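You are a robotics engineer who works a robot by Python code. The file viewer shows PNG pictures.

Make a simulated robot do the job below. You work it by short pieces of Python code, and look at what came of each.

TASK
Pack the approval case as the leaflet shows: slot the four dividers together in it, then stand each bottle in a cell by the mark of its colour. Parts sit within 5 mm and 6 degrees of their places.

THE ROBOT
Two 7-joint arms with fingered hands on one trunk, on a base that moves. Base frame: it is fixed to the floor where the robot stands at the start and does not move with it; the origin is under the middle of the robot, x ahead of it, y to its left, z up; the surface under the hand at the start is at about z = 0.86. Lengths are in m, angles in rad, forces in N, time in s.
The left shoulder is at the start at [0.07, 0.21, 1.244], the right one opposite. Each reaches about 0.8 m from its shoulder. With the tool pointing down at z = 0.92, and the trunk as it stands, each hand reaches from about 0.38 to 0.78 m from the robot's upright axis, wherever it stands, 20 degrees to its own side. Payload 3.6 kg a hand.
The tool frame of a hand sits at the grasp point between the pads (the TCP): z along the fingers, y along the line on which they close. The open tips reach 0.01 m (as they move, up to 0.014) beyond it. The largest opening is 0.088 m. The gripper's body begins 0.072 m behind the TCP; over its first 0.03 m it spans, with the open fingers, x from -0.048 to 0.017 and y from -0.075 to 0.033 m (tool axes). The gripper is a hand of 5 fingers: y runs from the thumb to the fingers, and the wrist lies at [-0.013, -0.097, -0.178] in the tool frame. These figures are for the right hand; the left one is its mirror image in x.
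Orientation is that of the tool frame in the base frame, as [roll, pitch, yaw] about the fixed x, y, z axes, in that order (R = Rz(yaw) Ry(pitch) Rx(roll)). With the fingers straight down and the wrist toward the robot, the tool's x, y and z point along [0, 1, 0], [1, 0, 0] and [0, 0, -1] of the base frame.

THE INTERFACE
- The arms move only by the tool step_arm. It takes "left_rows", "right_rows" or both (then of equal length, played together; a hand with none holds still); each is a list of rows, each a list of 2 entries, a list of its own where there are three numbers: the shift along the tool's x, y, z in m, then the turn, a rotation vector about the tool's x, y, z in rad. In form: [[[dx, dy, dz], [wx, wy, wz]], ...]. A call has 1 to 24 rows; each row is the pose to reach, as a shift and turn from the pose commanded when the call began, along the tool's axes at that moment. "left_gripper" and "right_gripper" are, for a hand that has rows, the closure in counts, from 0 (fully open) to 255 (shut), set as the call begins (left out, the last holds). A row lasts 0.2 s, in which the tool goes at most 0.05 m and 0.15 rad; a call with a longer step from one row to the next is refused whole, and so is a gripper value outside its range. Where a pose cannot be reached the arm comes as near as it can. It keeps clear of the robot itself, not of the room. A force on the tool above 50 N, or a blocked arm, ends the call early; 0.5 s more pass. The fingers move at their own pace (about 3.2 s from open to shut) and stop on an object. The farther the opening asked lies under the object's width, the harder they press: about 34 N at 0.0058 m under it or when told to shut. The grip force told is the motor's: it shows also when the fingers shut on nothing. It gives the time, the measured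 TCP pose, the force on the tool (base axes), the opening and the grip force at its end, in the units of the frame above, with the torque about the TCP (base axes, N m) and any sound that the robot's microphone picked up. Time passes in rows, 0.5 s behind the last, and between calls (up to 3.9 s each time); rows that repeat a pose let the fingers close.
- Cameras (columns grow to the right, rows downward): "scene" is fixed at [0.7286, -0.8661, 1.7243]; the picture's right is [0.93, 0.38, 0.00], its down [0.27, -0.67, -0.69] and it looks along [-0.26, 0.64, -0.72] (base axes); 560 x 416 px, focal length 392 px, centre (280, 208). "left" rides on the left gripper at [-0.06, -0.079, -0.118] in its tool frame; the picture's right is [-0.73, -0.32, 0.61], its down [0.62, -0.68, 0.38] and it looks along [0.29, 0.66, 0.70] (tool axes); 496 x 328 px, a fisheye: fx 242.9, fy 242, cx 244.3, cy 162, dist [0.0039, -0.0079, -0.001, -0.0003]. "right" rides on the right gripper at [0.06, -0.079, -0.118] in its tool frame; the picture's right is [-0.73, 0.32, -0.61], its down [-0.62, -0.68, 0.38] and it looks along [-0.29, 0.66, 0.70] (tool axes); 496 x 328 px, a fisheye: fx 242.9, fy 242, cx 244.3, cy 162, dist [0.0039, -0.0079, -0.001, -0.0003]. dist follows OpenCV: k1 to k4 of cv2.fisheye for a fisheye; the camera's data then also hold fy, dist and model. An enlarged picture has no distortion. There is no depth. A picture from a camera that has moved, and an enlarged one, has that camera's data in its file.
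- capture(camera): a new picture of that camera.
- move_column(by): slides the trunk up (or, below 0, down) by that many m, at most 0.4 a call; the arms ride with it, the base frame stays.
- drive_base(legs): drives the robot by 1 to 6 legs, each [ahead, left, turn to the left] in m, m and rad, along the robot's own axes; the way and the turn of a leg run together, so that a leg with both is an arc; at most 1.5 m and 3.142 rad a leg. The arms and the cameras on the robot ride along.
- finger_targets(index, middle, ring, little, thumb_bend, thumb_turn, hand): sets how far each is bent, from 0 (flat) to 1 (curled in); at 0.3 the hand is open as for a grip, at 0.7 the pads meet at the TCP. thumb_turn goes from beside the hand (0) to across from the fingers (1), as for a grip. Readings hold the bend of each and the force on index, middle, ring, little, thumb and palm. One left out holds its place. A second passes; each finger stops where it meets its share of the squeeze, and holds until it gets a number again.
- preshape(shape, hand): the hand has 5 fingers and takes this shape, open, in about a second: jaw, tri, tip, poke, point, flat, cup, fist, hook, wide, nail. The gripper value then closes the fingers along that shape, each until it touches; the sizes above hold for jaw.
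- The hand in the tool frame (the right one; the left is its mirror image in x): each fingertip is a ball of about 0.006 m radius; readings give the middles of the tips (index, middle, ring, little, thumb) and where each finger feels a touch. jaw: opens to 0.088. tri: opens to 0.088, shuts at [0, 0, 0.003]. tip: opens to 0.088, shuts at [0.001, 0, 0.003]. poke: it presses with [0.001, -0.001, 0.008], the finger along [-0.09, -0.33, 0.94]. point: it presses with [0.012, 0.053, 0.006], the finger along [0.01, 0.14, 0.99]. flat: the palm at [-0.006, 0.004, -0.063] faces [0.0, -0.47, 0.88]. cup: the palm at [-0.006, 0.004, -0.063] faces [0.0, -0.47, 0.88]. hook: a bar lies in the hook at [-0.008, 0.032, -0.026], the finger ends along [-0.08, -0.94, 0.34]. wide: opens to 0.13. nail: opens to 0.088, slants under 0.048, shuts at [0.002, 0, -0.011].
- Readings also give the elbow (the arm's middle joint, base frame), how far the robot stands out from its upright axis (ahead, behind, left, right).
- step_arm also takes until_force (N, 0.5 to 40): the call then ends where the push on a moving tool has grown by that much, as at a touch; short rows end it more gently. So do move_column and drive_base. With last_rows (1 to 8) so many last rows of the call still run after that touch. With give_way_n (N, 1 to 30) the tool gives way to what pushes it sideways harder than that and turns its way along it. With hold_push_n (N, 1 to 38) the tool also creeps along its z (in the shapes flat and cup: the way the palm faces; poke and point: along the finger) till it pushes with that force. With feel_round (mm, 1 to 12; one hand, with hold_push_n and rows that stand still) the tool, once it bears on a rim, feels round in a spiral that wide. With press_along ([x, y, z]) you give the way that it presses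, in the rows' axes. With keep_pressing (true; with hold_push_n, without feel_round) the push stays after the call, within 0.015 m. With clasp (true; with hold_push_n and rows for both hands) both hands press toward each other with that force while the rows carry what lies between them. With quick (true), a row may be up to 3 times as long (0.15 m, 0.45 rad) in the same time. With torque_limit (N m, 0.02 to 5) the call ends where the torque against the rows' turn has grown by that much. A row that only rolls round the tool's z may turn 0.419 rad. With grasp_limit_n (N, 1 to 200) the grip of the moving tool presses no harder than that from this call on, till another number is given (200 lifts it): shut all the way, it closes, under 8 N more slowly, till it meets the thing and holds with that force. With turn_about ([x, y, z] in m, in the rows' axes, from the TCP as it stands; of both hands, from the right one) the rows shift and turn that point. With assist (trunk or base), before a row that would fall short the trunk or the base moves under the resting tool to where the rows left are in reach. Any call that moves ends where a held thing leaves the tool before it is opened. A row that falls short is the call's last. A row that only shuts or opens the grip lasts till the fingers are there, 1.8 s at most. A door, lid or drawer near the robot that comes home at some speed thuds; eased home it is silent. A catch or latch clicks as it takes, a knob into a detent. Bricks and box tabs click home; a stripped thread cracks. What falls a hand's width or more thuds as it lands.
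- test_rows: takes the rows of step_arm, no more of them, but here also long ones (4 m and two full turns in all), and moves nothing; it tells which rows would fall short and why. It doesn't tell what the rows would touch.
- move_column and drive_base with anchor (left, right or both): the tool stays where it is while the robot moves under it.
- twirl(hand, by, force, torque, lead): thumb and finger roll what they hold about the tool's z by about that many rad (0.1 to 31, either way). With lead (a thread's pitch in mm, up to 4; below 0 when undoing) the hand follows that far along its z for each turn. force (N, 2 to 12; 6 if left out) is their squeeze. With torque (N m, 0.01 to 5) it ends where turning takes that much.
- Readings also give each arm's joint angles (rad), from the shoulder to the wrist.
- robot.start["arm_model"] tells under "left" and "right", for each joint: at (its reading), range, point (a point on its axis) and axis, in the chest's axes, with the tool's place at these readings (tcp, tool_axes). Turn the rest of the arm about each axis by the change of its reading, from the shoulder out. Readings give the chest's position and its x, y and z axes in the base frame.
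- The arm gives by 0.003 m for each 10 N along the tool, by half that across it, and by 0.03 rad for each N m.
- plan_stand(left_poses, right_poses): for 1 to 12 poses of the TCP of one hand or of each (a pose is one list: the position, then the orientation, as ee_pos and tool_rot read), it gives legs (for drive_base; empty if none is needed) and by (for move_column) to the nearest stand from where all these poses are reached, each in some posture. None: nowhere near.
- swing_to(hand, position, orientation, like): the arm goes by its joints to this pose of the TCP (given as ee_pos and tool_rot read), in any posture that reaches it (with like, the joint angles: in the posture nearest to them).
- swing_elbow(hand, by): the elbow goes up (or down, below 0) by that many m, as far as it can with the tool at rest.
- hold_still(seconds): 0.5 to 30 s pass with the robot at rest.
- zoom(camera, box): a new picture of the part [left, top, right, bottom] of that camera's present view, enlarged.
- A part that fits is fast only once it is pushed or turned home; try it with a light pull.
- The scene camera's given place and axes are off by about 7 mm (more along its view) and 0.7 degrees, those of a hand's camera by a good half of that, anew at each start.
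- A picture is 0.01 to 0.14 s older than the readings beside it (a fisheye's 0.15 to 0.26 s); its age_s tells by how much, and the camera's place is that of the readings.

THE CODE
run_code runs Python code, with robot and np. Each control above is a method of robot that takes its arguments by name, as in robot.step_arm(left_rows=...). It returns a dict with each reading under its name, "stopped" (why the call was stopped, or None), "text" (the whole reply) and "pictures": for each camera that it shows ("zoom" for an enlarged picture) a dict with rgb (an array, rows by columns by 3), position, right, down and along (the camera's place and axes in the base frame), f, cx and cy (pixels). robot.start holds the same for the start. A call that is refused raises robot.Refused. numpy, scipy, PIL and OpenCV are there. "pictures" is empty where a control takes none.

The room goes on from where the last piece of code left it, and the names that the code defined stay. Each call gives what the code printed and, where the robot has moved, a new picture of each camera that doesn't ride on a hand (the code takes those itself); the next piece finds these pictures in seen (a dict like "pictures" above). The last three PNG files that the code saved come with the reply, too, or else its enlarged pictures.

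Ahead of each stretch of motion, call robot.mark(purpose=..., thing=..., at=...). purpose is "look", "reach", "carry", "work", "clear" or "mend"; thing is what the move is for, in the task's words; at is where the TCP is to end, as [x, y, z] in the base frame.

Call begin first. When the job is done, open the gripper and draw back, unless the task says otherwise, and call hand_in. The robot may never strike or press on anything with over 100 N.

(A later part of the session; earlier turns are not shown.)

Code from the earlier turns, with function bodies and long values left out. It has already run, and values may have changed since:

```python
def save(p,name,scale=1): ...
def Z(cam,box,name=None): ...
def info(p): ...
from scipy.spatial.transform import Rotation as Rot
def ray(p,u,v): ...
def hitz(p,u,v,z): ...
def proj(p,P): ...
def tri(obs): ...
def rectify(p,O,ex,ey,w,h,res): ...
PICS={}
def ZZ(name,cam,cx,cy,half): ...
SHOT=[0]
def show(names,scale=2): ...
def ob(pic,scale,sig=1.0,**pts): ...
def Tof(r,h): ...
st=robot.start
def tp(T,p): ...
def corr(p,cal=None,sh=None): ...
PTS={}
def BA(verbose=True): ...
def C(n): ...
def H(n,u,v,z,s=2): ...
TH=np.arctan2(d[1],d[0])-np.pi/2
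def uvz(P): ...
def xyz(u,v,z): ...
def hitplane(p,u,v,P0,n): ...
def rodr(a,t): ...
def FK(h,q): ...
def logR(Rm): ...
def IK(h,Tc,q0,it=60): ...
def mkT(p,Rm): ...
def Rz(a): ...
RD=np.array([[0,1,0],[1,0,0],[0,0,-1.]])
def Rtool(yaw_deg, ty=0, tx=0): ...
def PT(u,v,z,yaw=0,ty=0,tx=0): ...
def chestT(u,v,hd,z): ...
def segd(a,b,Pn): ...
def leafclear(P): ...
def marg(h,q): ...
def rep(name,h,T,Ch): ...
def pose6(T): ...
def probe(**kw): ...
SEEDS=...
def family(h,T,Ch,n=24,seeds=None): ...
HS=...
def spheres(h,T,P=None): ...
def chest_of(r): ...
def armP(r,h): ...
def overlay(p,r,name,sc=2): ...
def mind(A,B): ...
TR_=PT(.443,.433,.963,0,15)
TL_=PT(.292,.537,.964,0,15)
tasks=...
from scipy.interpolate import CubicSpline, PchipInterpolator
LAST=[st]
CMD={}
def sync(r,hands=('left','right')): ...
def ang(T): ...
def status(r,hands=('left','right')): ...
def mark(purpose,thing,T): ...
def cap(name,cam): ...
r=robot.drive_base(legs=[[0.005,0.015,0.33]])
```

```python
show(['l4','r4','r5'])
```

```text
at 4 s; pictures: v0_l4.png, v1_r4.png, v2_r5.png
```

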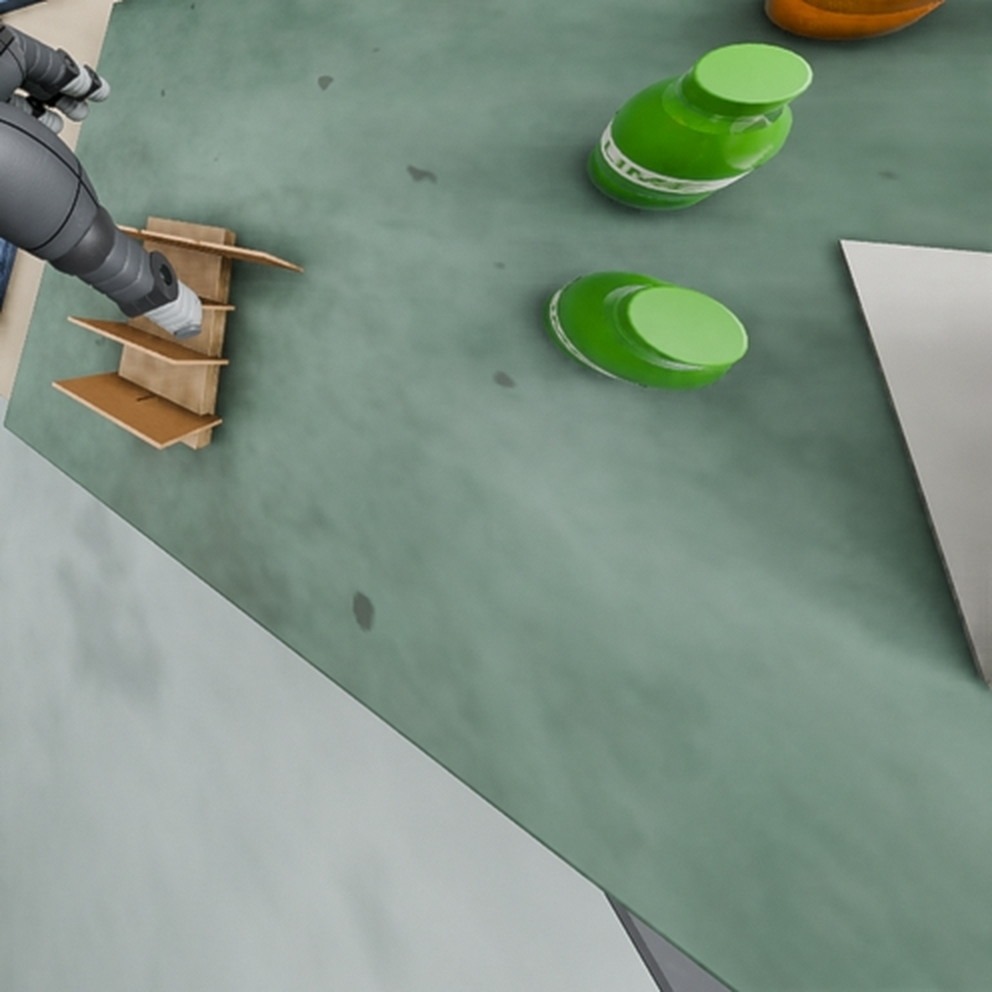

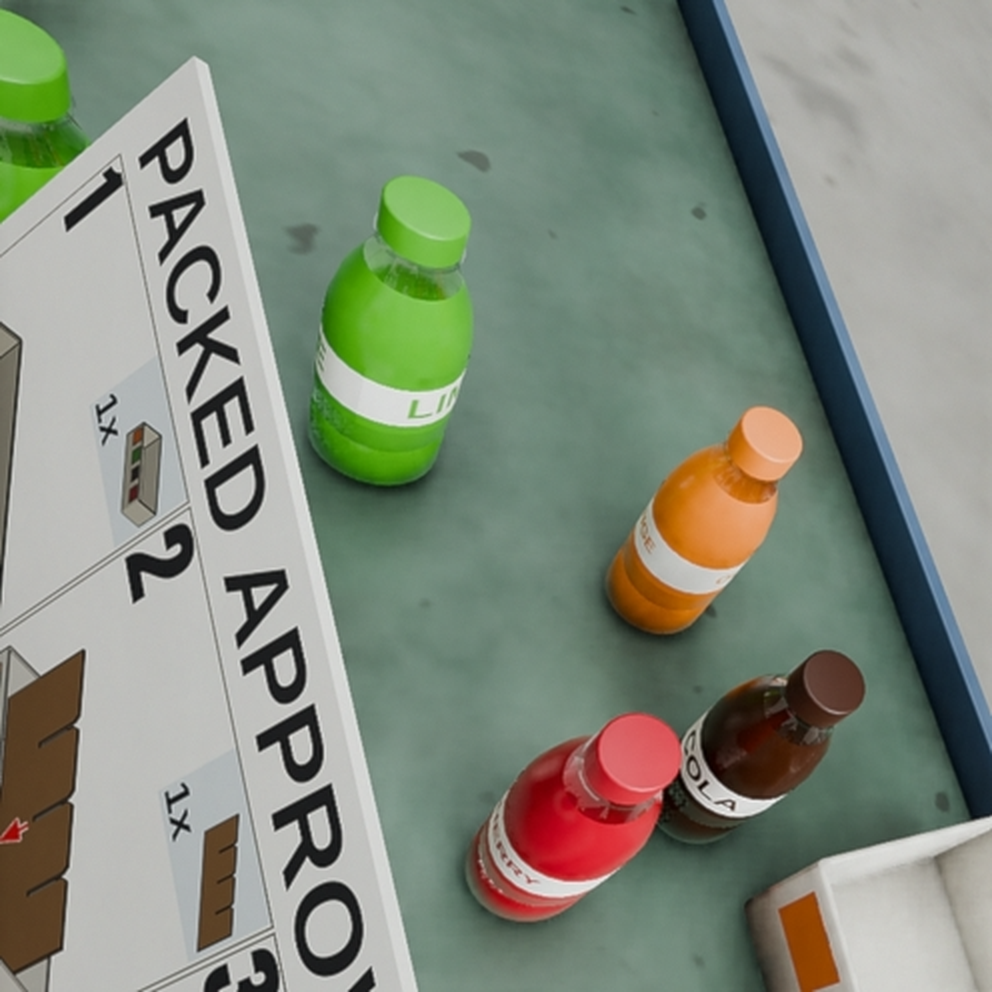

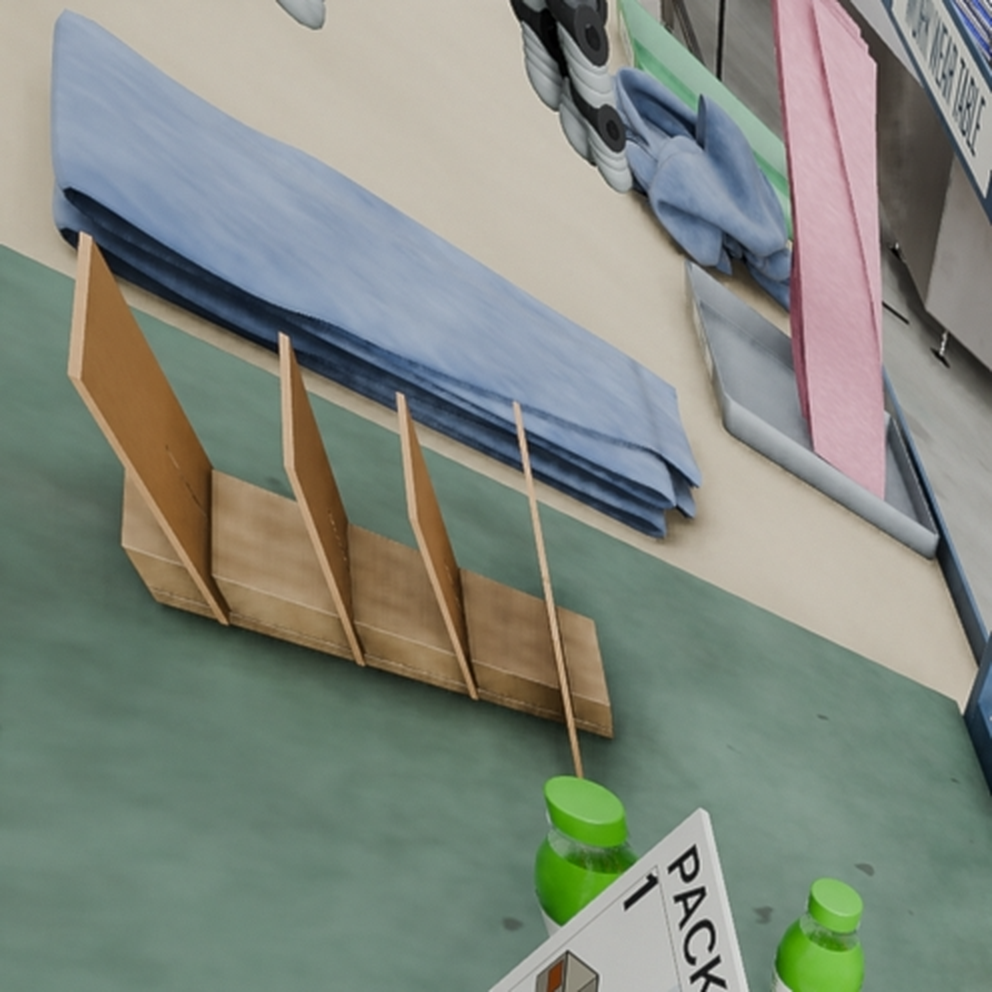

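```python
ob('s6',2,1.0,sh3T=(207,196),sh3T2=(443,49),sh3B=(187,496),sh2T=(358,268),sh2T2=(590,116),sh2B=(309,559),sh1T=(470,322),sh1T2=(702,165),sh1B=(435,625),longT=(492,488),longT2=(959,151),longB=(445,787),t_rack=(649,728),t_rack2=(148,468),rackA=(665,656),rackB=(843,515),capG2=(87,647))
ob('l3',2,1.0,sh3T=(391,897),sh3T2=(61,705),sh3B=(577,817),sh2T=(429,638),sh2T2=(107,505),sh2B=(598,637),sh1B=(617,471),longT=(707,308),longB=(827,357),t_rack=(621,245),t_rack2=(541,888),rackA=(587,230),rackB=(354,194))
ob('r3',2,1.5,rimNL=(295,101),rimFL=(578,33),rimFR=(808,711),rimNR=(538,947),t_s1=(470,18),mkO1=(289,147),mkO2=(238,172),mkO3=(272,293),mkO4=(325,274),mkR1=(460,743),mkR2=(393,733),mkR3=(433,879),mkR4=(504,900))
ob('c2',1,1.0,mkO1=(116,104),mkO2=(92,140),mkO3=(127,193),mkO4=(152,161),mkR1=(273,348),mkR2=(240,370),mkR3=(274,422),mkR4=(308,404))
ob('l1',2,2.0,mkO2=(793,805),mkO1=(849,733))
ob('l4',2,1.0,capG1=(753,74),capG2=(688,326),t_s2=(421,174),t_s8=(325,82),t_s9=(504,380),t_s10=(363,610),lbase=(840,240),t_s3=(888,175))
ob('r4',2,1.0,capG1=(427,208),capO1=(772,435),capK1=(833,683),capR1=(641,753),t_s1=(942,801),t_s2=(302,237),t_s8=(475,160),t_s3=(425,603),lTLf=(194,56),lTLb=(208,66))
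ob('r5',2,1.2,sh3T=(74,376),sh3T2=(85,235),sh3B=(225,624),sh2T=(289,468),sh2T2=(283,335),sh2B=(361,664),sh1T=(412,517),sh1T2=(400,394),sh1B=(475,698),longT2=(516,403),t_rack=(613,738),capG2=(585,801),capG1=(837,898),t_s9=(512,924),t_s8=(864,869))
ob('s1',2,1.5,t_s10=(52,217)); ob('b1',1,1.0,t_s8=(478,155))
BA(False)
for n in PTS:
    if not n.startswith('t_s'): print(n,uvz(PTS[n]))
Chh=chest_of(LAST[0])
for z in (0.1,0.2,0.3): print(z,[ (np.linalg.inv(Chh)@np.r_[H('l4',*a,z),1])[:2] for a in [(606,893),(660,990)]])
```

```text
cost 36.72889948980441 z table/cap/rim [0.8602 1.0259 0.9502] [0.002  0.0018 0.0019]
scene [ 0.0164  0.0114 -0.0041 -0.0004 -0.0023 -0.0228] [0.0016 0.0024 0.0022 0.003  0.002  0.0045]
left [ 0.0015 -0.0028 -0.0033 -0.004   0.0017 -0.0062] [0.0026 0.0022 0.0023 0.0018 0.002  0.0016]
right [-0.0029  0.0009 -0.0004 -0.0008  0.0006  0.0054] [0.0024 0.0023 0.0023 0.0023 0.0014 0.0015]
Lthumb [0.4914 0.1683 1.1151]
Rlittle [ 0.5202 -0.3478  1.1677]
Rring [ 0.5179 -0.3346  1.1511]
capG1 [0.5559 0.1682 1.0259]
capG2 [0.4439 0.2    1.026 ]
capK1 [ 0.6651 -0.0486  1.0259]
capO1 [0.6763 0.0744 1.026 ]
capO2 [ 0.4518 -0.3837  1.0258]
capR1 [ 0.5774 -0.0645  1.026 ]
lBR [ 0.329  -0.321   0.8661]
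lTLb [0.4807 0.1011 1.1244]
lTLf [0.4781 0.1011 1.1255]
lbase [0.5206 0.1006 0.8621]
longB [0.4425 0.3891 0.8676]
longT [0.4428 0.3885 0.9787]
longT2 [0.4419 0.6378 0.9777]
rimFL [ 0.8062 -0.1159  0.9506]
rimNL [ 0.6769 -0.1116  0.95  ]
rimNR [ 0.6675 -0.3683  0.9501]
sh1B [0.3924 0.4521 0.8679]
sh1T2 [0.3884 0.5741 0.9783]
sh2B [0.3422 0.4519 0.868 ]
sh2T2 [0.3455 0.5751 0.9772]
t_caseNR [ 0.6704 -0.3698  0.8602]
t_rack [0.4668 0.4639 0.8603]
capR2 [ 0.2563 -0.0789  1.0259]
capK2 [ 0.2485 -0.1914  1.0259]
mkO1 [ 0.6751 -0.1233  0.9398]
mkO2 [ 0.6742 -0.1236  0.9006]
mkO3 [ 0.6729 -0.1676  0.901 ]
mkO4 [ 0.6734 -0.1673  0.9398]
mkR1 [ 0.6685 -0.313   0.9407]
mkR2 [ 0.6687 -0.3133  0.8997]
mkR3 [ 0.6663 -0.3566  0.9014]
mkR4 [ 0.6661 -0.3563  0.9412]
rackA [0.4673 0.4644 0.8888]
rackB [0.4667 0.5636 0.8892]
rimFR [ 0.7988 -0.3733  0.9502]
sh1T [0.388  0.4522 0.9785]
sh2T [0.3463 0.452  0.9783]
sh3B [0.292  0.4518 0.8674]
sh3T [0.2885 0.4509 0.979 ]
sh3T2 [0.2873 0.5748 0.9774]
t_rack2 [0.2671 0.4633 0.8602]
0.1 [array([-0.0942,  0.2608]), array([-0.1579,  0.2628])]
0.2 [array([-0.0468,  0.2331]), array([-0.1053,  0.2349])]
0.3 [array([0.0006, 0.2053]), array([-0.0527,  0.207 ])]
at 4 s; pictures: none, as the robot has not moved
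```

```python
def W(T): return np.r_[uvz(T[:3,3]),ang(T)]
def path(h,wps,n=None,step=0.042,astep=0.125,ease=0.22,delay=0,start=None):
    w=np.array([W(CMD[h] if start is None else start)]+[np.r_[x,np.zeros(6-len(x))] for x in wps],float)
    def dist(a):
        d=np.diff(a,axis=0);return np.maximum(np.linalg.norm(d[:,:3],axis=1)/step,np.radians(np.linalg.norm(d[:,3:],axis=1))/astep)+1e-9
    s=np.r_[0,np.cumsum(dist(w))];f=PchipInterpolator(s,w)
    ss=np.linspace(0,s[-1],600);D=f(ss);a=np.r_[0,np.cumsum(dist(D))]
    if n is None: n=max(2,int(np.ceil(a[-1]/(1-ease))))
    m=n-delay;t=np.arange(1,m+1)/m
    pr=np.where(t<ease,t*t/(2*ease),np.where(t>1-ease,1-ease-(1-t)**2/(2*ease),t-ease/2))/(1-ease) if ease>0 else t
    out=[PT(*x) for x in f(np.interp(pr*a[-1],a,ss))]
    return [PT(*w[0])]*delay+out
def rows(h,Ts):
    Ti=np.linalg.inv(CMD[h]);out=[]
    for T in Ts:
        D=Ti@T;out.append([[float(a) for a in D[:3,3]],[float(a) for a in Rot.from_matrix(D[:3,:3]).as_rotvec()]])
    return out
def pad(P):
    n=max(len(v) for v in P.values());return {h:list(v)+[v[-1]]*(n-len(v)) for h,v in P.items()},n
def test(**P):
    P,n=pad(P)
    if n>24:
        ii=np.linspace(0,n-1,24).round().astype(int);P={h:[v[i] for i in ii] for h,v in P.items()}
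    r=robot.test_rows(**{h+'_rows':rows(h,v) for h,v in P.items()});print('test',n,'rows:',r['text']);return r
def go(left=None,right=None,quiet=False,**kw):
    P,n=pad({h:v for h,v in (('left',left),('right',right)) if v is not None})
    assert n<=24,n
    r=robot.step_arm(**{h+'_rows':rows(h,v) for h,v in P.items()},**kw)
    for h,v in P.items():
        T=Tof(r,h);e=T[:3,3]-v[-1][:3,3];er=logR(T[:3,:3]@v[-1][:3,:3].T)
        if r['stopped'] or np.linalg.norm(e)>0.006 or 'hold_push_n' in kw or 'give_way_n' in kw: CMD[h]=T
        else: CMD[h]=v[-1]
        print('  err',h,(uvz(e)*1000).round(1),'mm',np.degrees(uvz(er)).round(2),'deg')
    extra=[l for l in r['text'].split('\n') if not l.startswith(('left_','right_','time','trunk','robot x','stands','chest'))]
    if extra: print(extra)
    status(r,() if quiet else tuple(P));return r
def G(w): return int(round(255*(1-w/0.088)))
print(W(PT(.3,.2,1,30,15,5)))
pr=path('right',[(.50,.12,1.22,25,8),(.45,.36,1.13,6,14),(.4425,.435,1.035,0,15)])
pl=path('left',[(.33,.52,1.13,12,11),(.291,.538,1.035,0,15)],n=len(pr)-4)
P_,n=pad(dict(left=pl,right=pr))
print(n,min(mind(spheres('left',a),spheres('right',b)) for a,b in zip(P_['left'],P_['right'])))
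t=test(left=pl,right=pr);print(t.keys())
```

```text
[ 0.3  0.2  1.  30.  15.   5. ]
21 0.06112374589825649
test 21 rows: right hand would fall short: row 14, 15, 16, 17, 18, 19, 20, 21 (row 14: joint 1, 2 at its end (1 is at the shoulder); short by 0.018 m and 0.017 rad; another posture of the arm reaches the last pose; with assist the robot looks for a place from which the rows are in reach)
left fingertips at the last pose, as now bent (base frame): [[0.508, 0.375, 1.034], [0.514, 0.388, 1.037], [0.519, 0.399, 1.043], [0.52, 0.408, 1.062], [0.418, 0.415, 1.036]]
right fingertips at the last pose, as now bent (base frame): [[0.617, 0.232, 1.034], [0.613, 0.22, 1.03], [0.608, 0.206, 1.029], [0.6, 0.192, 1.041], [0.523, 0.264, 1.034]]
dict_keys(['stopped', 'text', 'right hand would fall short', 'left fingertips at the last pose, as now bent (base frame)', 'right fingertips at the last pose, as now bent (base frame)', 'pictures'])
at 4 s; pictures: scene
```

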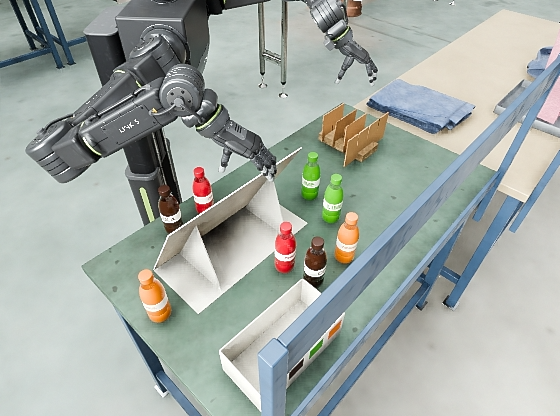

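```python
def short(**P):
    P,n=pad(P)
    if n>24:
        ii=np.linspace(0,n-1,24).round().astype(int);P={h:[v[i] for i in ii] for h,v in P.items()}
    r=robot.test_rows(**{h+'_rows':rows(h,v) for h,v in P.items()})
    return n,[l[:230] for l in r['text'].split('\n') if 'fingertips' not in l]
END=[(.45,.36,1.13,6,14),(.4425,.435,0.963,0,15)]
for wp in [[(.55,-.03,1.25,35,5,-25),(.52,.16,1.22,25,10,-20)],
           [(.56,-.03,1.27,35,5,-45),(.52,.16,1.23,25,10,-35)],
           [(.55,-.03,1.25,35,25,-20),(.52,.16,1.22,25,25,-20)],
           [(.55,-.03,1.25,60,0,-30),(.52,.16,1.22,50,10,-25)],
           [(.55,-.03,1.25,35,-20,-20),(.52,.16,1.22,25,0,-20)],
           [(.6,-.05,1.2,35,5,-10),(.58,.16,1.17,25,10,-10)],
           [(.5,.12,1.19,30,25,0)]]:
    print(wp,short(right=path('right',wp+END)))
qa=np.array(LAST[0]['right_joint angles']);Chh=chest_of(LAST[0])
F=family('right',PT(.48,.25,1.22,15,12),Chh);qb=max(F,key=lambda a:marg('right',a[0]))[0];print(qb)
for t in np.linspace(0,1,11):
    p,Rm,P,A=FK('right',qa*(1-t)+qb*t);print(W(Chh@mkT(p,Rm)).round(2),uvz(tp(Chh,P[3])).round(2))
```

```text
[(0.55, -0.03, 1.25, 35, 5, -25), (0.52, 0.16, 1.22, 25, 10, -20)] (24, ['right hand would fall short: row 15, 16, 17, 18, 19, 20, 21, 22, 23, 24 (row 15: the arm would meet the other arm; short by 0.015 m and 0.035 rad; another posture of the arm reaches the last pose; with assist the robot looks for a'])
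[(0.56, -0.03, 1.27, 35, 5, -45), (0.52, 0.16, 1.23, 25, 10, -35)] (29, ['right hand would fall short: row 8, 9, 10, 11, 12, 13, 14, 15, 16, 17, 18, 19, 20, 21, 22, 23, 24 (row 8: joint 4 at its end (1 is at the shoulder); short by 0.012 m and 0.035 rad; another posture of the arm reaches the last pose;'])
[(0.55, -0.03, 1.25, 35, 25, -20), (0.52, 0.16, 1.22, 25, 25, -20)] (26, ['right hand would fall short: row 16, 17, 18, 19, 20, 21, 22, 23, 24 (row 16: joint 2 at its end (1 is at the shoulder); short by 0.019 m and 0.052 rad; another posture of the arm reaches the last pose; with assist the robot looks '])
[(0.55, -0.03, 1.25, 60, 0, -30), (0.52, 0.16, 1.22, 50, 10, -25)] (29, ['right hand would fall short: row 16, 17, 18, 19, 20, 21, 22, 23, 24 (row 16: the arm would meet the other arm; short by 0.013 m and 0.052 rad; another posture of the arm reaches the last pose; with assist the robot looks for a pla'])
[(0.55, -0.03, 1.25, 35, -20, -20), (0.52, 0.16, 1.22, 25, 0, -20)] (25, ['right hand would fall short: row 7, 8, 9, 10, 11, 12, 15, 16, 17, 18, 19, 20, 21, 22, 23, 24 (row 7: joint 4 at its end (1 is at the shoulder); short by 0.027 m and 0.07 rad; another posture of the arm reaches the last pose; with '])
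[(0.6, -0.05, 1.2, 35, 5, -10), (0.58, 0.16, 1.17, 25, 10, -10)] (24, ['right hand would fall short: row 15, 16, 17, 18, 19, 20, 21, 22, 23, 24 (row 15: the arm would meet the other arm; short by 0.022 m and 0.035 rad; another posture of the arm reaches the last pose; with assist the robot looks for a'])
[(0.5, 0.12, 1.19, 30, 25, 0)] (22, ['right hand would fall short: row 14, 15, 16, 17, 18, 19, 20, 21, 22 (row 14: joint 1, 2 at its end (1 is at the shoulder); short by 0.026 m and 0.052 rad; another posture of the arm reaches the last pose; with assist the robot loo'])
[ 2.3445  0.6192 -2.2601  2.0611  1.3188 -1.0858  1.9629]
[ 0.54 -0.15  1.23 40.25  0.04  0.08] [ 0.28 -0.39  1.27]
[ 0.54 -0.1   1.2  34.98 16.74 -0.97] [ 0.29 -0.37  1.22]
[ 0.53 -0.03  1.17 33.39 32.04  0.58] [ 0.32 -0.34  1.17]
[ 0.51  0.06  1.18 34.41 44.06  3.94] [ 0.35 -0.29  1.15]
[ 0.47  0.15  1.2  36.93 51.29  8.43] [ 0.4  -0.23  1.14]
[ 0.42  0.22  1.22 39.65 52.81 13.23] [ 0.44 -0.18  1.16]
[ 0.37  0.27  1.23 41.3  48.63 17.19] [ 0.47 -0.13  1.21]
[ 0.34  0.29  1.23 40.76 39.84 18.88] [ 0.49 -0.09  1.27]
[ 0.34  0.3   1.21 36.83 28.56 17.04] [ 0.49 -0.07  1.34]
[ 0.39  0.29  1.2  28.38 17.95 10.73] [ 0.48 -0.07  1.42]
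[ 0.48  0.25  1.22 15.   12.    0.  ] [ 0.44 -0.09  1.49]
at 4 s; pictures: scene
```

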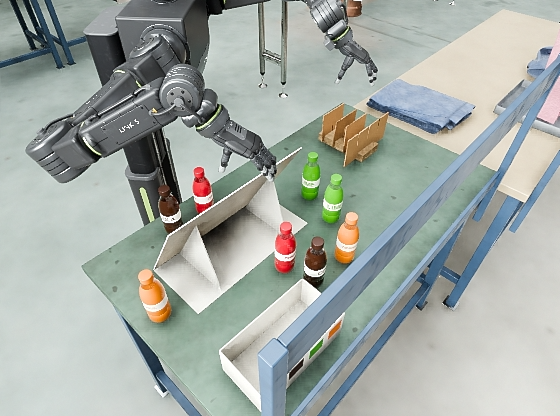

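```python
def obstacle_pts():
    P=[]
    for v in np.linspace(-0.321,0.101,30):
        for t in np.linspace(0,1,16): P.append(np.r_[xyz(0.329+t*0.151,v,0.862+t*0.263),0.002])
    for v in np.linspace(-0.42,0.74,60):
        for z in (1.21,1.24,1.27,1.30): P.append(np.r_[xyz(0.857,v,z),0.002])
    for z in np.linspace(.86,1.3,23): P.append(np.r_[xyz(0.864,-0.407,z),0.021])
    return np.array(P)
FIX=obstacle_pts()
BOT={k[3:]:PTS[k].copy() for k in PTS if k.startswith('cap')}
def botspheres(c): return np.array([np.r_[c[:2],c[2]-dz,r_] for dz,r_ in ((.01,.018),(.03,.02),(.055,.028),(.075,.028),(.095,.028),(.115,.028),(.14,.03))])
def obst(skip=()): return np.concatenate([FIX]+[botspheres(c) for k,c in BOT.items() if k not in skip])
def worst(h,Ts,Ch=None,skip=(),every=2):
    Ch=chest_of(LAST[0]) if Ch is None else Ch;O=obst(skip);q=np.array(LAST[0][h+'_joint angles'])
    for i,T in enumerate(Ts):
        if (len(Ts)-1-i)%every: continue
        F=family(h,T,Ch,n=40,seeds=[q]+list(SEEDS))
        if not F: print(i,W(T).round(3),'none');continue
        cl=np.array([mind(spheres(h,T,P)[len(HS):],O) for _,P in F]);ez=np.array([P[3,2] for _,P in F])
        k=int(np.argmax([marg(h,a[0]) for a in F]));q=F[k][0]
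        print(i,W(T).round(3),'hand %.3f arm worst %.3f best %.3f'%(mind(spheres(h,T),O),cl.min(),cl.max()),'ez %.2f..%.2f'%(ez.min(),ez.max()),'marg %.2f'%marg(h,q),q.round(1))
for wp in [[(.6,-.03,1.22,35,5,-10),(.57,.18,1.19,25,10,-10)],[(.58,-.03,1.225,33,4,-10),(.55,.18,1.2,20,9,-10)],[(.57,.1,1.21,25,8,-10)]]:
    pr=path('right',wp+[(.47,.37,1.11,6,14),(.4425,.435,1.035,0,15)],step=.046)
    pl=path('left',[(.33,.52,1.13,12,11),(.291,.538,1.035,0,15)],n=len(pr)-4)
    print(short(left=pl,right=pr))
    print(short(left=pl+[PT(.291,.538,.964,0,15)],right=pr+[PT(.4425,.435,.963,0,15)]))
    worst('right',pr)
```

```text
(20, ['right hand would fall short: row 14, 15, 16, 17, 18, 19, 20 (row 14: joint 1, 2 at its end (1 is at the shoulder); short by 0.033 m and 0.052 rad; another posture of the arm reaches the last pose; with assist the robot looks for a'])
(21, ['right hand would fall short: row 14, 15, 16, 17, 18, 19, 20, 21 (row 14: joint 1, 2 at its end (1 is at the shoulder); short by 0.033 m and 0.052 rad; another posture of the arm reaches the last pose; with assist the robot looks f'])
1 [ 0.552 -0.135  1.232 39.532  0.861 -1.836] hand 0.135 arm worst 0.168 best 0.176 ez 1.27..1.28 marg 0.02 [-1.1  1.1  1.6  2.2  1.5 -1.4  0.1]
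3 [ 0.585 -0.085  1.226 37.413  3.041 -7.335] hand 0.140 arm worst 0.117 best 0.163 ez 1.23..1.29 marg 0.17 [-1.   1.2  1.4  2.2  1.4 -1.2  0.3]
5 [  0.599  -0.001   1.216  33.722   5.855 -10.   ] hand 0.138 arm worst 0.064 best 0.148 ez 1.21..1.31 marg 0.30 [-0.8  1.4  1.1  2.2  1.2 -1.1  0.7]
7 [  0.589   0.086   1.206  30.015   7.967 -10.   ] hand 0.122 arm worst 0.160 best 0.180 ez 1.34..1.56 marg 0.33 [-0.2  2.2  0.   2.2  1.  -0.5  1.6]
9 [  0.572   0.171   1.192  25.553   9.811 -10.   ] hand 0.111 arm worst 0.164 best 0.164 ez 1.38..1.53 marg 0.37 [-0.7  2.2  0.6  2.1  0.9 -0.9  1.7]
11 [ 0.541  0.25   1.17  18.918 11.571 -7.227] hand 0.129 arm worst 0.161 best 0.161 ez 1.41..1.48 marg 0.12 [-1.   2.4  0.9  2.   1.  -1.1  1.9]
13 [ 0.498  0.321  1.14  11.196 13.074 -1.975] hand 0.161 arm worst 0.147 best 0.189 ez 1.34..1.49 marg 0.30 [ 2.1  0.4 -2.3  1.8  1.1 -1.1  2.2]
15 [ 0.462  0.387  1.096  4.391 14.286 -0.   ] hand 0.158 arm worst 0.143 best 0.215 ez 1.34..1.46 marg 0.30 [ 1.9  0.1 -2.2  1.6  1.2 -1.1  2.3]
17 [ 0.447  0.424  1.051  0.993 14.851  0.   ] hand 0.162 arm worst 0.110 best 0.205 ez 1.29..1.41 marg 0.29 [ 1.8 -0.  -2.2  1.3  1.2 -1.1  2.3]
19 [ 0.443  0.435  1.035 -0.    15.    -0.   ] hand 0.166 arm worst 0.103 best 0.203 ez 1.28..1.39 marg 0.29 [ 1.7 -0.1 -2.2  1.3  1.2 -1.1  2.3]
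(19, ['right hand would fall short: row 13, 14, 15, 16, 17, 18, 19 (row 13: joint 1, 2 at its end (1 is at the shoulder); short by 0.028 m and 0.035 rad; another posture of the arm reaches the last pose; with assist the robot looks for a'])
(20, ['right hand would fall short: row 13, 14, 15, 16, 17, 18, 19, 20 (row 13: joint 1, 2 at its end (1 is at the shoulder); short by 0.028 m and 0.035 rad; another posture of the arm reaches the last pose; with assist the robot looks f'])
0 [ 0.543 -0.146  1.233 39.901  0.286 -0.475] hand 0.134 arm worst 0.180 best 0.180 ez 1.27..1.27 marg 0.00 [-1.2  1.1  1.6  2.2  1.6 -1.4  0.1]
2 [ 0.561 -0.107  1.231 37.593  1.634 -5.038] hand 0.135 arm worst 0.149 best 0.171 ez 1.25..1.28 marg 0.09 [-1.1  1.1  1.5  2.2  1.5 -1.3  0.3]
4 [  0.58   -0.026   1.225  32.785   4.098 -10.   ] hand 0.133 arm worst 0.094 best 0.153 ez 1.23..1.30 marg 0.22 [-0.9  1.3  1.2  2.3  1.2 -1.2  0.6]
6 [  0.572   0.064   1.216  27.365   6.315 -10.   ] hand 0.122 arm worst 0.156 best 0.191 ez 1.34..1.57 marg 0.24 [-0.1  2.2 -0.1  2.3  1.  -0.6  1.6]
8 [  0.556   0.152   1.205  21.843   8.326 -10.   ] hand 0.109 arm worst 0.179 best 0.179 ez 1.38..1.54 marg 0.30 [-0.6  2.2  0.5  2.2  1.  -0.9  1.8]
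10 [ 0.532  0.237  1.184 16.087 10.532 -8.098] hand 0.132 arm worst 0.174 best 0.174 ez 1.42..1.49 marg 0.15 [-1.   2.4  0.9  2.1  1.  -1.2  2. ]
12 [ 0.497  0.313  1.148 10.576 12.663 -2.568] hand 0.163 arm worst 0.158 best 0.192 ez 1.36..1.50 marg 0.32 [ 2.1  0.4 -2.2  1.8  1.1 -1.1  2.2]
14 [ 0.465  0.382  1.1    4.965 14.216  0.   ] hand 0.157 arm worst 0.143 best 0.215 ez 1.34..1.46 marg 0.30 [ 2.   0.1 -2.3  1.6  1.2 -1.1  2.3]
16 [ 0.448  0.423  1.052  1.2   14.859 -0.   ] hand 0.162 arm worst 0.107 best 0.205 ez 1.29..1.41 marg 0.30 [ 1.8 -0.  -2.3  1.3  1.2 -1.1  2.4]
18 [ 0.443  0.435  1.035 -0.    15.     0.   ] hand 0.166 arm worst 0.100 best 0.203 ez 1.27..1.39 marg 0.29 [ 1.7 -0.1 -2.3  1.3  1.2 -1.1  2.4]
(19, ['right hand would fall short: row 13, 14, 15, 16, 17, 18, 19 (row 13: joint 1, 2 at its end (1 is at the shoulder); short by 0.027 m and 0.035 rad; another posture of the arm reaches the last pose; with assist the robot looks for a'])
(20, ['right hand would fall short: row 13, 14, 15, 16, 17, 18, 19, 20 (row 13: joint 1, 2 at its end (1 is at the shoulder); short by 0.027 m and 0.035 rad; another posture of the arm reaches the last pose; with assist the robot looks f'])
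0 [ 0.542 -0.146  1.233 39.891  0.295 -0.269] hand 0.134 arm worst 0.181 best 0.181 ez 1.27..1.27 marg 0.00 [-1.2  1.1  1.6  2.2  1.6 -1.4  0.1]
2 [ 0.553 -0.104  1.232 37.497  1.737 -3.001] hand 0.134 arm worst 0.158 best 0.173 ez 1.26..1.28 marg 0.06 [-1.1  1.1  1.5  2.2  1.5 -1.4  0.3]
4 [ 0.565 -0.023  1.226 32.687  4.426 -7.245] hand 0.130 arm worst 0.106 best 0.153 ez 1.25..1.30 marg 0.16 [-0.9  1.3  1.3  2.3  1.3 -1.3  0.7]
6 [ 0.57   0.067  1.215 27.153  7.101 -9.775] hand 0.120 arm worst 0.156 best 0.189 ez 1.34..1.57 marg 0.23 [-0.1  2.2 -0.1  2.3  1.  -0.6  1.6]
8 [ 0.563  0.155  1.199 21.417  9.38  -9.054] hand 0.108 arm worst 0.174 best 0.174 ez 1.38..1.54 marg 0.34 [-0.6  2.2  0.6  2.2  1.  -0.9  1.8]
10 [ 0.534  0.236  1.176 15.936 11.3   -5.373] hand 0.127 arm worst 0.168 best 0.168 ez 1.42..1.49 marg 0.16 [-1.   2.4  0.9  2.   1.  -1.1  2. ]
12 [ 0.497  0.312  1.144 10.552 12.912 -1.497] hand 0.160 arm worst 0.152 best 0.188 ez 1.35..1.50 marg 0.31 [ 2.1  0.4 -2.2  1.8  1.1 -1.1  2.1]
14 [ 0.465  0.383  1.1    4.89  14.221  0.   ] hand 0.158 arm worst 0.139 best 0.216 ez 1.33..1.47 marg 0.33 [ 1.9  0.1 -2.2  1.6  1.2 -1.1  2.3]
16 [ 0.448  0.423  1.052  1.184 14.841  0.   ] hand 0.162 arm worst 0.115 best 0.205 ez 1.30..1.41 marg 0.31 [ 1.8 -0.  -2.2  1.3  1.2 -1.1  2.3]
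18 [ 0.442  0.435  1.035 -0.    15.    -0.   ] hand 0.166 arm worst 0.096 best 0.203 ez 1.27..1.39 marg 0.31 [ 1.7 -0.1 -2.2  1.3  1.2 -1.1  2.3]
at 4 s; pictures: scene
```

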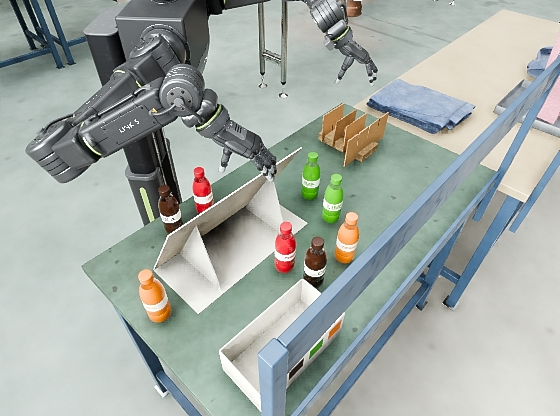

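```python
import itertools
res=[]
for u1,z1_,yw,ty,tx in itertools.product((.6,.66),(1.2,),(35,55),(5,25),(-20,-35)):
    wp=[(u1-.01,-.03,z1_+.02,yw,ty,tx),(u1-.02,.18,z1_,yw-10,ty*.7+4,tx*.8)]
    pr=path('right',wp+[(.48,.37,1.11,8,14,-3),(.4425,.435,1.035,0,15)],step=.046,astep=.14)
    pl=path('left',[(.33,.52,1.13,12,11),(.291,.538,1.035,0,15)],n=len(pr)-4)
    s_=short(left=pl,right=pr);print((u1,z1_,yw,ty,tx),s_[0],[a[a.find('('):][:70] for a in s_[1]])
```

```text
(0.6, 1.2, 35, 5, -20) 20 ['(row 14: joint 1, 2 at its end (1 is at the shoulder); short by 0.037 ']
(0.6, 1.2, 35, 5, -35) 22 ['(row 16: joint 1, 2 at its end (1 is at the shoulder); short by 0.046 ']
(0.6, 1.2, 35, 25, -20) 22 ['(row 16: joint 1, 2 at its end (1 is at the shoulder); short by 0.037 ']
(0.6, 1.2, 35, 25, -35) 23 ['h']
(0.6, 1.2, 55, 5, -20) 21 ['(row 15: joint 1, 2 at its end (1 is at the shoulder); short by 0.028 ']
(0.6, 1.2, 55, 5, -35) 24 ['(row 17: joint 1, 2 at its end (1 is at the shoulder); short by 0.007 ']
(0.6, 1.2, 55, 25, -20) 22 ['(row 16: joint 1, 2 at its end (1 is at the shoulder); short by 0.021 ']
(0.6, 1.2, 55, 25, -35) 25 ['(row 17: joint 1, 2 at its end (1 is at the shoulder); short by 0.005 ']
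(0.66, 1.2, 35, 5, -20) 22 ['(row 15: joint 1, 2 at its end (1 is at the shoulder); short by 0.012 ']
(0.66, 1.2, 35, 5, -35) 23 ['(row 16: joint 1, 2 at its end (1 is at the shoulder); short by 0.016 ']
(0.66, 1.2, 35, 25, -20) 23 ['(row 16: joint 1, 2 at its end (1 is at the shoulder); short by 0.006 ']
(0.66, 1.2, 35, 25, -35) 24 ['h']
(0.66, 1.2, 55, 5, -20) 22 ['(row 16: joint 1, 2 at its end (1 is at the shoulder); short by 0.041 ']
(0.66, 1.2, 55, 5, -35) 24 ['(row 17: joint 1, 2 at its end (1 is at the shoulder); short by 0.007 ']
(0.66, 1.2, 55, 25, -20) 23 ['(row 17: joint 1, 2 at its end (1 is at the shoulder); short by 0.036 ']
(0.66, 1.2, 55, 25, -35) 25 ['(row 17: joint 1, 2 at its end (1 is at the shoulder); short by 0.005 ']
at 4 s; pictures: scene
```

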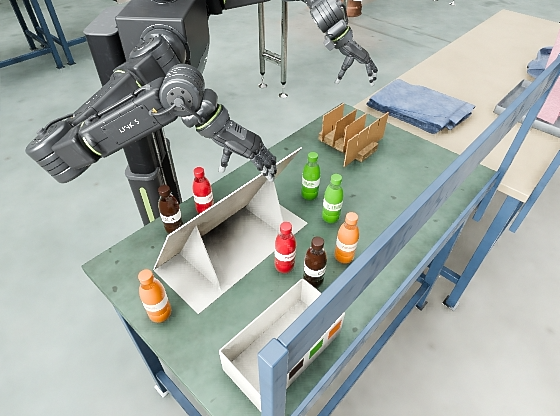

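```python
def track(h,Ts,Ch=None,q=None,skip=(),pr_=True):
    Ch=chest_of(LAST[0]) if Ch is None else Ch;O=obst(skip);q=np.array(LAST[0][h+'_joint angles']) if q is None else q;out=[]
    for i,T in enumerate(Ts):
        q,e,P=IK(h,np.linalg.inv(Ch)@T,q);P=P@Ch[:3,:3].T+Ch[:3,3];S=spheres(h,T,P)
        out.append((mind(S[:len(HS)],O),mind(S[len(HS):],O),e,marg(h,q)))
        if pr_: print(i,W(T).round(2),'hand %.3f arm %.3f e %.3f m %.2f'%out[-1],uvz(P[3]).round(2),q.round(1))
    return np.array(out),q
u1,z1_,yw,ty,tx=.62,1.21,33,25,-35
wp=[(u1-.01,-.03,z1_+.02,yw,ty,tx),(u1-.02,.18,z1_,yw-10,ty*.7+4,tx*.8)]
pr=path('right',wp+[(.48,.37,1.11,8,14,-3),(.4425,.435,1.035,0,15)],step=.046,astep=.14)
pl=path('left',[(.33,.52,1.13,12,11),(.291,.538,1.035,0,15)],n=len(pr)-4)
print(short(left=pl,right=pr))
track('right',pr); worst('right',pr)
```

```text
(24, ['every row is in reach'])
0 [ 0.54 -0.15  1.23 40.14  0.53 -0.51] hand 0.134 arm 0.181 e 0.000 m 0.00 [ 0.28 -0.39  1.27] [-1.1  1.1  1.6  2.2  1.6 -1.4  0.1]
1 [ 0.54 -0.15  1.23 39.98  1.8  -2.33] hand 0.134 arm 0.178 e 0.000 m 0.02 [ 0.28 -0.39  1.27] [-1.1  1.   1.6  2.2  1.6 -1.4  0.1]
2 [ 0.55 -0.14  1.23 39.71  3.9  -5.35] hand 0.134 arm 0.174 e 0.000 m 0.03 [ 0.27 -0.39  1.26] [-1.1  1.   1.6  2.2  1.6 -1.3  0.1]
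3 [ 0.56 -0.14  1.23 39.29  6.86 -9.57] hand 0.134 arm 0.168 e 0.000 m 0.06 [ 0.27 -0.39  1.26] [-1.1  1.   1.6  2.2  1.6 -1.2  0.1]
4 [  0.57  -0.13   1.23  38.66  10.67 -14.98] hand 0.134 arm 0.158 e 0.000 m 0.09 [ 0.26 -0.39  1.25] [-1.1  1.   1.5  2.1  1.6 -1.1  0.1]
5 [  0.58  -0.12   1.23  37.76  15.12 -21.25] hand 0.135 arm 0.145 e 0.000 m 0.13 [ 0.26 -0.39  1.24] [-1.   1.   1.4  2.1  1.6 -1.   0.1]
6 [  0.59  -0.09   1.23  36.56  19.6  -27.52] hand 0.136 arm 0.131 e 0.000 m 0.16 [ 0.26 -0.39  1.23] [-1.   1.   1.3  2.2  1.6 -0.8  0.2]
7 [  0.61  -0.06   1.23  34.62  23.9  -33.48] hand 0.130 arm 0.116 e 0.000 m 0.18 [ 0.27 -0.38  1.23] [-1.   1.   1.2  2.2  1.3 -0.6  0.5]
8 [  0.61  -0.02   1.23  32.23  24.95 -34.9 ] hand 0.124 arm 0.110 e 0.000 m 0.23 [ 0.3  -0.37  1.23] [-0.9  1.1  1.   2.3  0.9 -0.6  0.9]
9 [  0.61   0.03   1.23  30.19  24.45 -34.  ] hand 0.122 arm 0.110 e 0.000 m 0.20 [ 0.34 -0.36  1.25] [-0.8  1.2  0.9  2.3  0.6 -0.7  1.2]
10 [  0.61   0.07   1.22  28.24  23.73 -32.64] hand 0.121 arm 0.122 e 0.000 m 0.20 [ 0.39 -0.33  1.29] [-0.6  1.4  0.6  2.3  0.4 -0.8  1.6]
11 [  0.6    0.12   1.22  26.23  22.87 -30.95] hand 0.120 arm 0.126 e 0.000 m 0.23 [ 0.43 -0.29  1.37] [-0.6  1.8  0.5  2.3  0.3 -0.9  2. ]
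12 [  0.6    0.16   1.21  23.99  21.91 -28.92] hand 0.116 arm 0.127 e 0.000 m 0.29 [ 0.45 -0.23  1.42] [-0.7  2.   0.6  2.2  0.3 -0.9  2.2]
13 [  0.59   0.21   1.2   21.37  20.7  -25.95] hand 0.115 arm 0.129 e 0.000 m 0.31 [ 0.46 -0.16  1.44] [-0.8  2.3  0.6  2.1  0.5 -1.   2.3]
14 [  0.58   0.24   1.19  18.75  19.01 -21.15] hand 0.121 arm 0.135 e 0.000 m 0.14 [ 0.46 -0.11  1.45] [-0.9  2.4  0.7  2.1  0.6 -1.   2.3]
15 [  0.55   0.28   1.17  16.21  17.26 -15.76] hand 0.134 arm 0.150 e 0.000 m 0.00 [ 0.46 -0.07  1.46] [-1.   2.6  0.8  2.   0.8 -1.   2.3]
16 [  0.53   0.31   1.15  13.65  15.68 -10.53] hand 0.152 arm 0.161 e 0.011 m 0.00 [ 0.47 -0.05  1.42] [-1.2  2.6  1.   1.9  0.9 -1.2  2.2]
17 [ 0.5   0.34  1.13 10.94 14.49 -6.  ] hand 0.164 arm 0.162 e 0.048 m 0.00 [ 0.47 -0.05  1.42] [-1.2  2.6  1.   1.9  0.9 -1.1  2.2]
18 [ 0.48  0.37  1.11  7.96 14.   -2.98] hand 0.161 arm 0.158 e 0.086 m 0.00 [ 0.47 -0.05  1.42] [-1.2  2.6  1.   1.9  1.  -1.1  2.2]
19 [ 0.46  0.4   1.09  5.16 14.12 -1.47] hand 0.160 arm 0.151 e 0.120 m 0.00 [ 0.47 -0.05  1.42] [-1.2  2.6  1.   1.9  1.  -1.   2.3]
20 [ 0.45  0.41  1.06  2.92 14.38 -0.59] hand 0.161 arm 0.144 e 0.145 m 0.00 [ 0.47 -0.05  1.42] [-1.2  2.6  0.9  2.   1.  -1.   2.3]
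21 [ 0.45  0.43  1.05  1.31 14.68 -0.18] hand 0.163 arm 0.139 e 0.163 m 0.00 [ 0.47 -0.05  1.42] [-1.2  2.6  0.9  2.   1.  -1.   2.4]
22 [ 0.44  0.43  1.04  0.33 14.91 -0.03] hand 0.165 arm 0.136 e 0.175 m 0.00 [ 0.47 -0.05  1.42] [-1.2  2.6  0.9  2.   1.  -1.   2.4]
23 [ 0.44  0.44  1.03 -0.   15.    0.  ] hand 0.166 arm 0.135 e 0.178 m 0.00 [ 0.47 -0.05  1.42] [-1.2  2.6  0.9  2.   1.  -1.   2.4]
1 [ 0.545 -0.148  1.233 39.984  1.796 -2.33 ] hand 0.134 arm worst 0.178 best 0.178 ez 1.27..1.27 marg 0.02 [-1.1  1.   1.6  2.2  1.6 -1.4  0.1]
3 [ 0.559 -0.139  1.233 39.291  6.858 -9.573] hand 0.134 arm worst 0.144 best 0.168 ez 1.22..1.26 marg 0.14 [-1.   1.   1.5  2.2  1.6 -1.3  0.1]
5 [  0.582  -0.115   1.233  37.76   15.119 -21.255] hand 0.135 arm worst 0.093 best 0.151 ez 1.15..1.25 marg 0.31 [-0.8  0.9  1.3  2.1  1.6 -1.1  0.1]
7 [  0.607  -0.06    1.231  34.622  23.896 -33.48 ] hand 0.130 arm worst 0.025 best 0.123 ez 1.08..1.26 marg 0.30 [-0.8  0.9  1.1  2.2  1.3 -0.7  0.5]
9 [  0.609   0.03    1.227  30.19   24.452 -34.005] hand 0.122 arm worst 0.018 best 0.122 ez 1.06..1.28 marg 0.20 [ 0.   0.7  0.6  2.3  0.8 -1.2  0.6]
11 [  0.605   0.119   1.218  26.225  22.872 -30.951] hand 0.120 arm worst 0.011 best 0.126 ez 1.08..1.36 marg 0.23 [ 1.8  1.5 -1.8  2.3  0.4 -0.9  1.8]
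13 [  0.594   0.206   1.204  21.368  20.695 -25.954] hand 0.115 arm worst -0.001 best 0.129 ez 1.18..1.44 marg 0.32 [ 2.   1.  -2.2  2.1  0.5 -1.1  2.1]
15 [  0.552   0.278   1.174  16.21   17.255 -15.763] hand 0.134 arm worst 0.121 best 0.150 ez 1.31..1.49 marg 0.30 [ 2.1  0.6 -2.3  2.   0.8 -1.1  2.2]
17 [ 0.501  0.34   1.133 10.943 14.493 -6.002] hand 0.164 arm worst 0.145 best 0.190 ez 1.35..1.48 marg 0.31 [ 2.   0.3 -2.3  1.8  1.  -1.1  2.3]
19 [ 0.465  0.396  1.085  5.156 14.116 -1.471] hand 0.160 arm worst 0.135 best 0.208 ez 1.33..1.45 marg 0.29 [ 1.9  0.1 -2.2  1.5  1.1 -1.1  2.3]
21 [ 0.448  0.426  1.048  1.309 14.683 -0.178] hand 0.163 arm worst 0.105 best 0.203 ez 1.28..1.41 marg 0.29 [ 1.8 -0.  -2.3  1.3  1.2 -1.1  2.3]
23 [ 0.443  0.435  1.035 -0.    15.     0.   ] hand 0.166 arm worst 0.100 best 0.203 ez 1.27..1.39 marg 0.29 [ 1.7 -0.1 -2.3  1.3  1.2 -1.1  2.4]
at 4 s; pictures: scene
```

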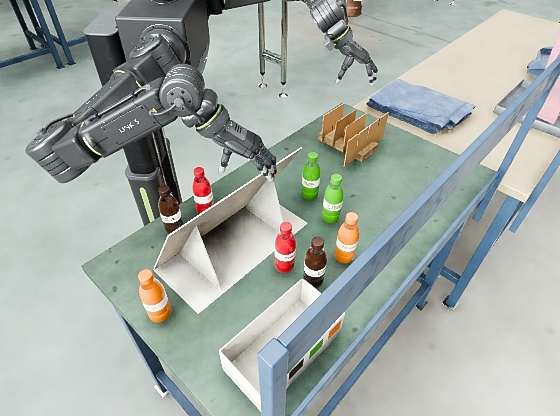

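```python
u1,z1_,yw,ty,tx=.62,1.225,33,27,-37
wp=[(u1-.01,-.03,z1_+.012,yw,ty,tx),(u1-.02,.18,z1_,yw-10,ty*.7+4,tx*.8)]
pr2=path('right',wp+[(.48,.37,1.11,8,14,-3),(.4425,.435,1.025,0,15)],n=24,ease=.17)
pl=path('left',[(.33,.52,1.13,12,11),(.291,.538,1.025,0,15)],n=19)
s_=short(left=pl,right=pr2);print(s_)
if s_[1]==['every row is in reach']: pr=pr2
mark('reach','long divider and a cross divider in the rack',TR_)
r=go(left=pl,right=pr,left_gripper=G(.026),right_gripper=G(.026))
print(r['left_fingertips'],r['right_fingertips'])
cap('L2','left');cap('R2','right');ZZ('s7','scene',354,120,50);show(['L2','R2','s7'])
```

```text
(24, ['every row is in reach'])
  err left [-4.4  2.4  2.1] mm [-0.27 -0.25  0.07] deg
  err right [-2.6  0.6 -1.3] mm [-0.05  0.09  0.04] deg
["left joints allow a turn about the tool's z of: [0.175, -1.396]", "right joints allow a turn about the tool's z of: [0.873, -2.793]"]
t 9.9 stopped None base [-0.0066  0.0159] 40.4 chest z 1.3231 []
  left [0.2866 0.5404 1.0271] [ 0.13 14.73 -0.26] F [ 0.2 -0.6  0.9] M [-0.01  0.03 -0.03] w 0.0255 g 0.0 ff [0.0, 0.0, 0.0, 0.0, 0.0, 0.0]
     q [1.625, 0.934, -2.03, 1.831, 0.904, -0.627, 0.506] elbow [-0.08  0.53  1.32] leaf clr 0.453
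  right [0.4399 0.4356 1.0237] [ 0.02 14.95  0.09] F [ 0.3 -0.4 -0.1] M [ 0.02 -0.03  0.  ] w 0.0245 g 0.1 ff [0.1, 0.1, 0.1, 0.0, 0.0, 0.0]
     q [1.585, 0.01, -2.042, 1.271, 0.997, -1.243, 2.299] elbow [0.404 0.115 1.316] leaf clr 0.145
[[-0.0048, 0.019, 0.0031], [0.0088, 0.0187, 0.0023], [0.0233, 0.02, 0.0005], [0.0367, 0.0211, -0.0104], [-0.0008, -0.0201, 0.0028]] [[0.0052, 0.0194, 0.003], [-0.0087, 0.0197, 0.0037], [-0.0225, 0.0187, -0.0007], [-0.0361, 0.021, -0.0097], [-0.0003, -0.0191, 0.0027]]
at 10 s; pictures: scene, v0_L2.png, v1_R2.png, v2_s7.png
```

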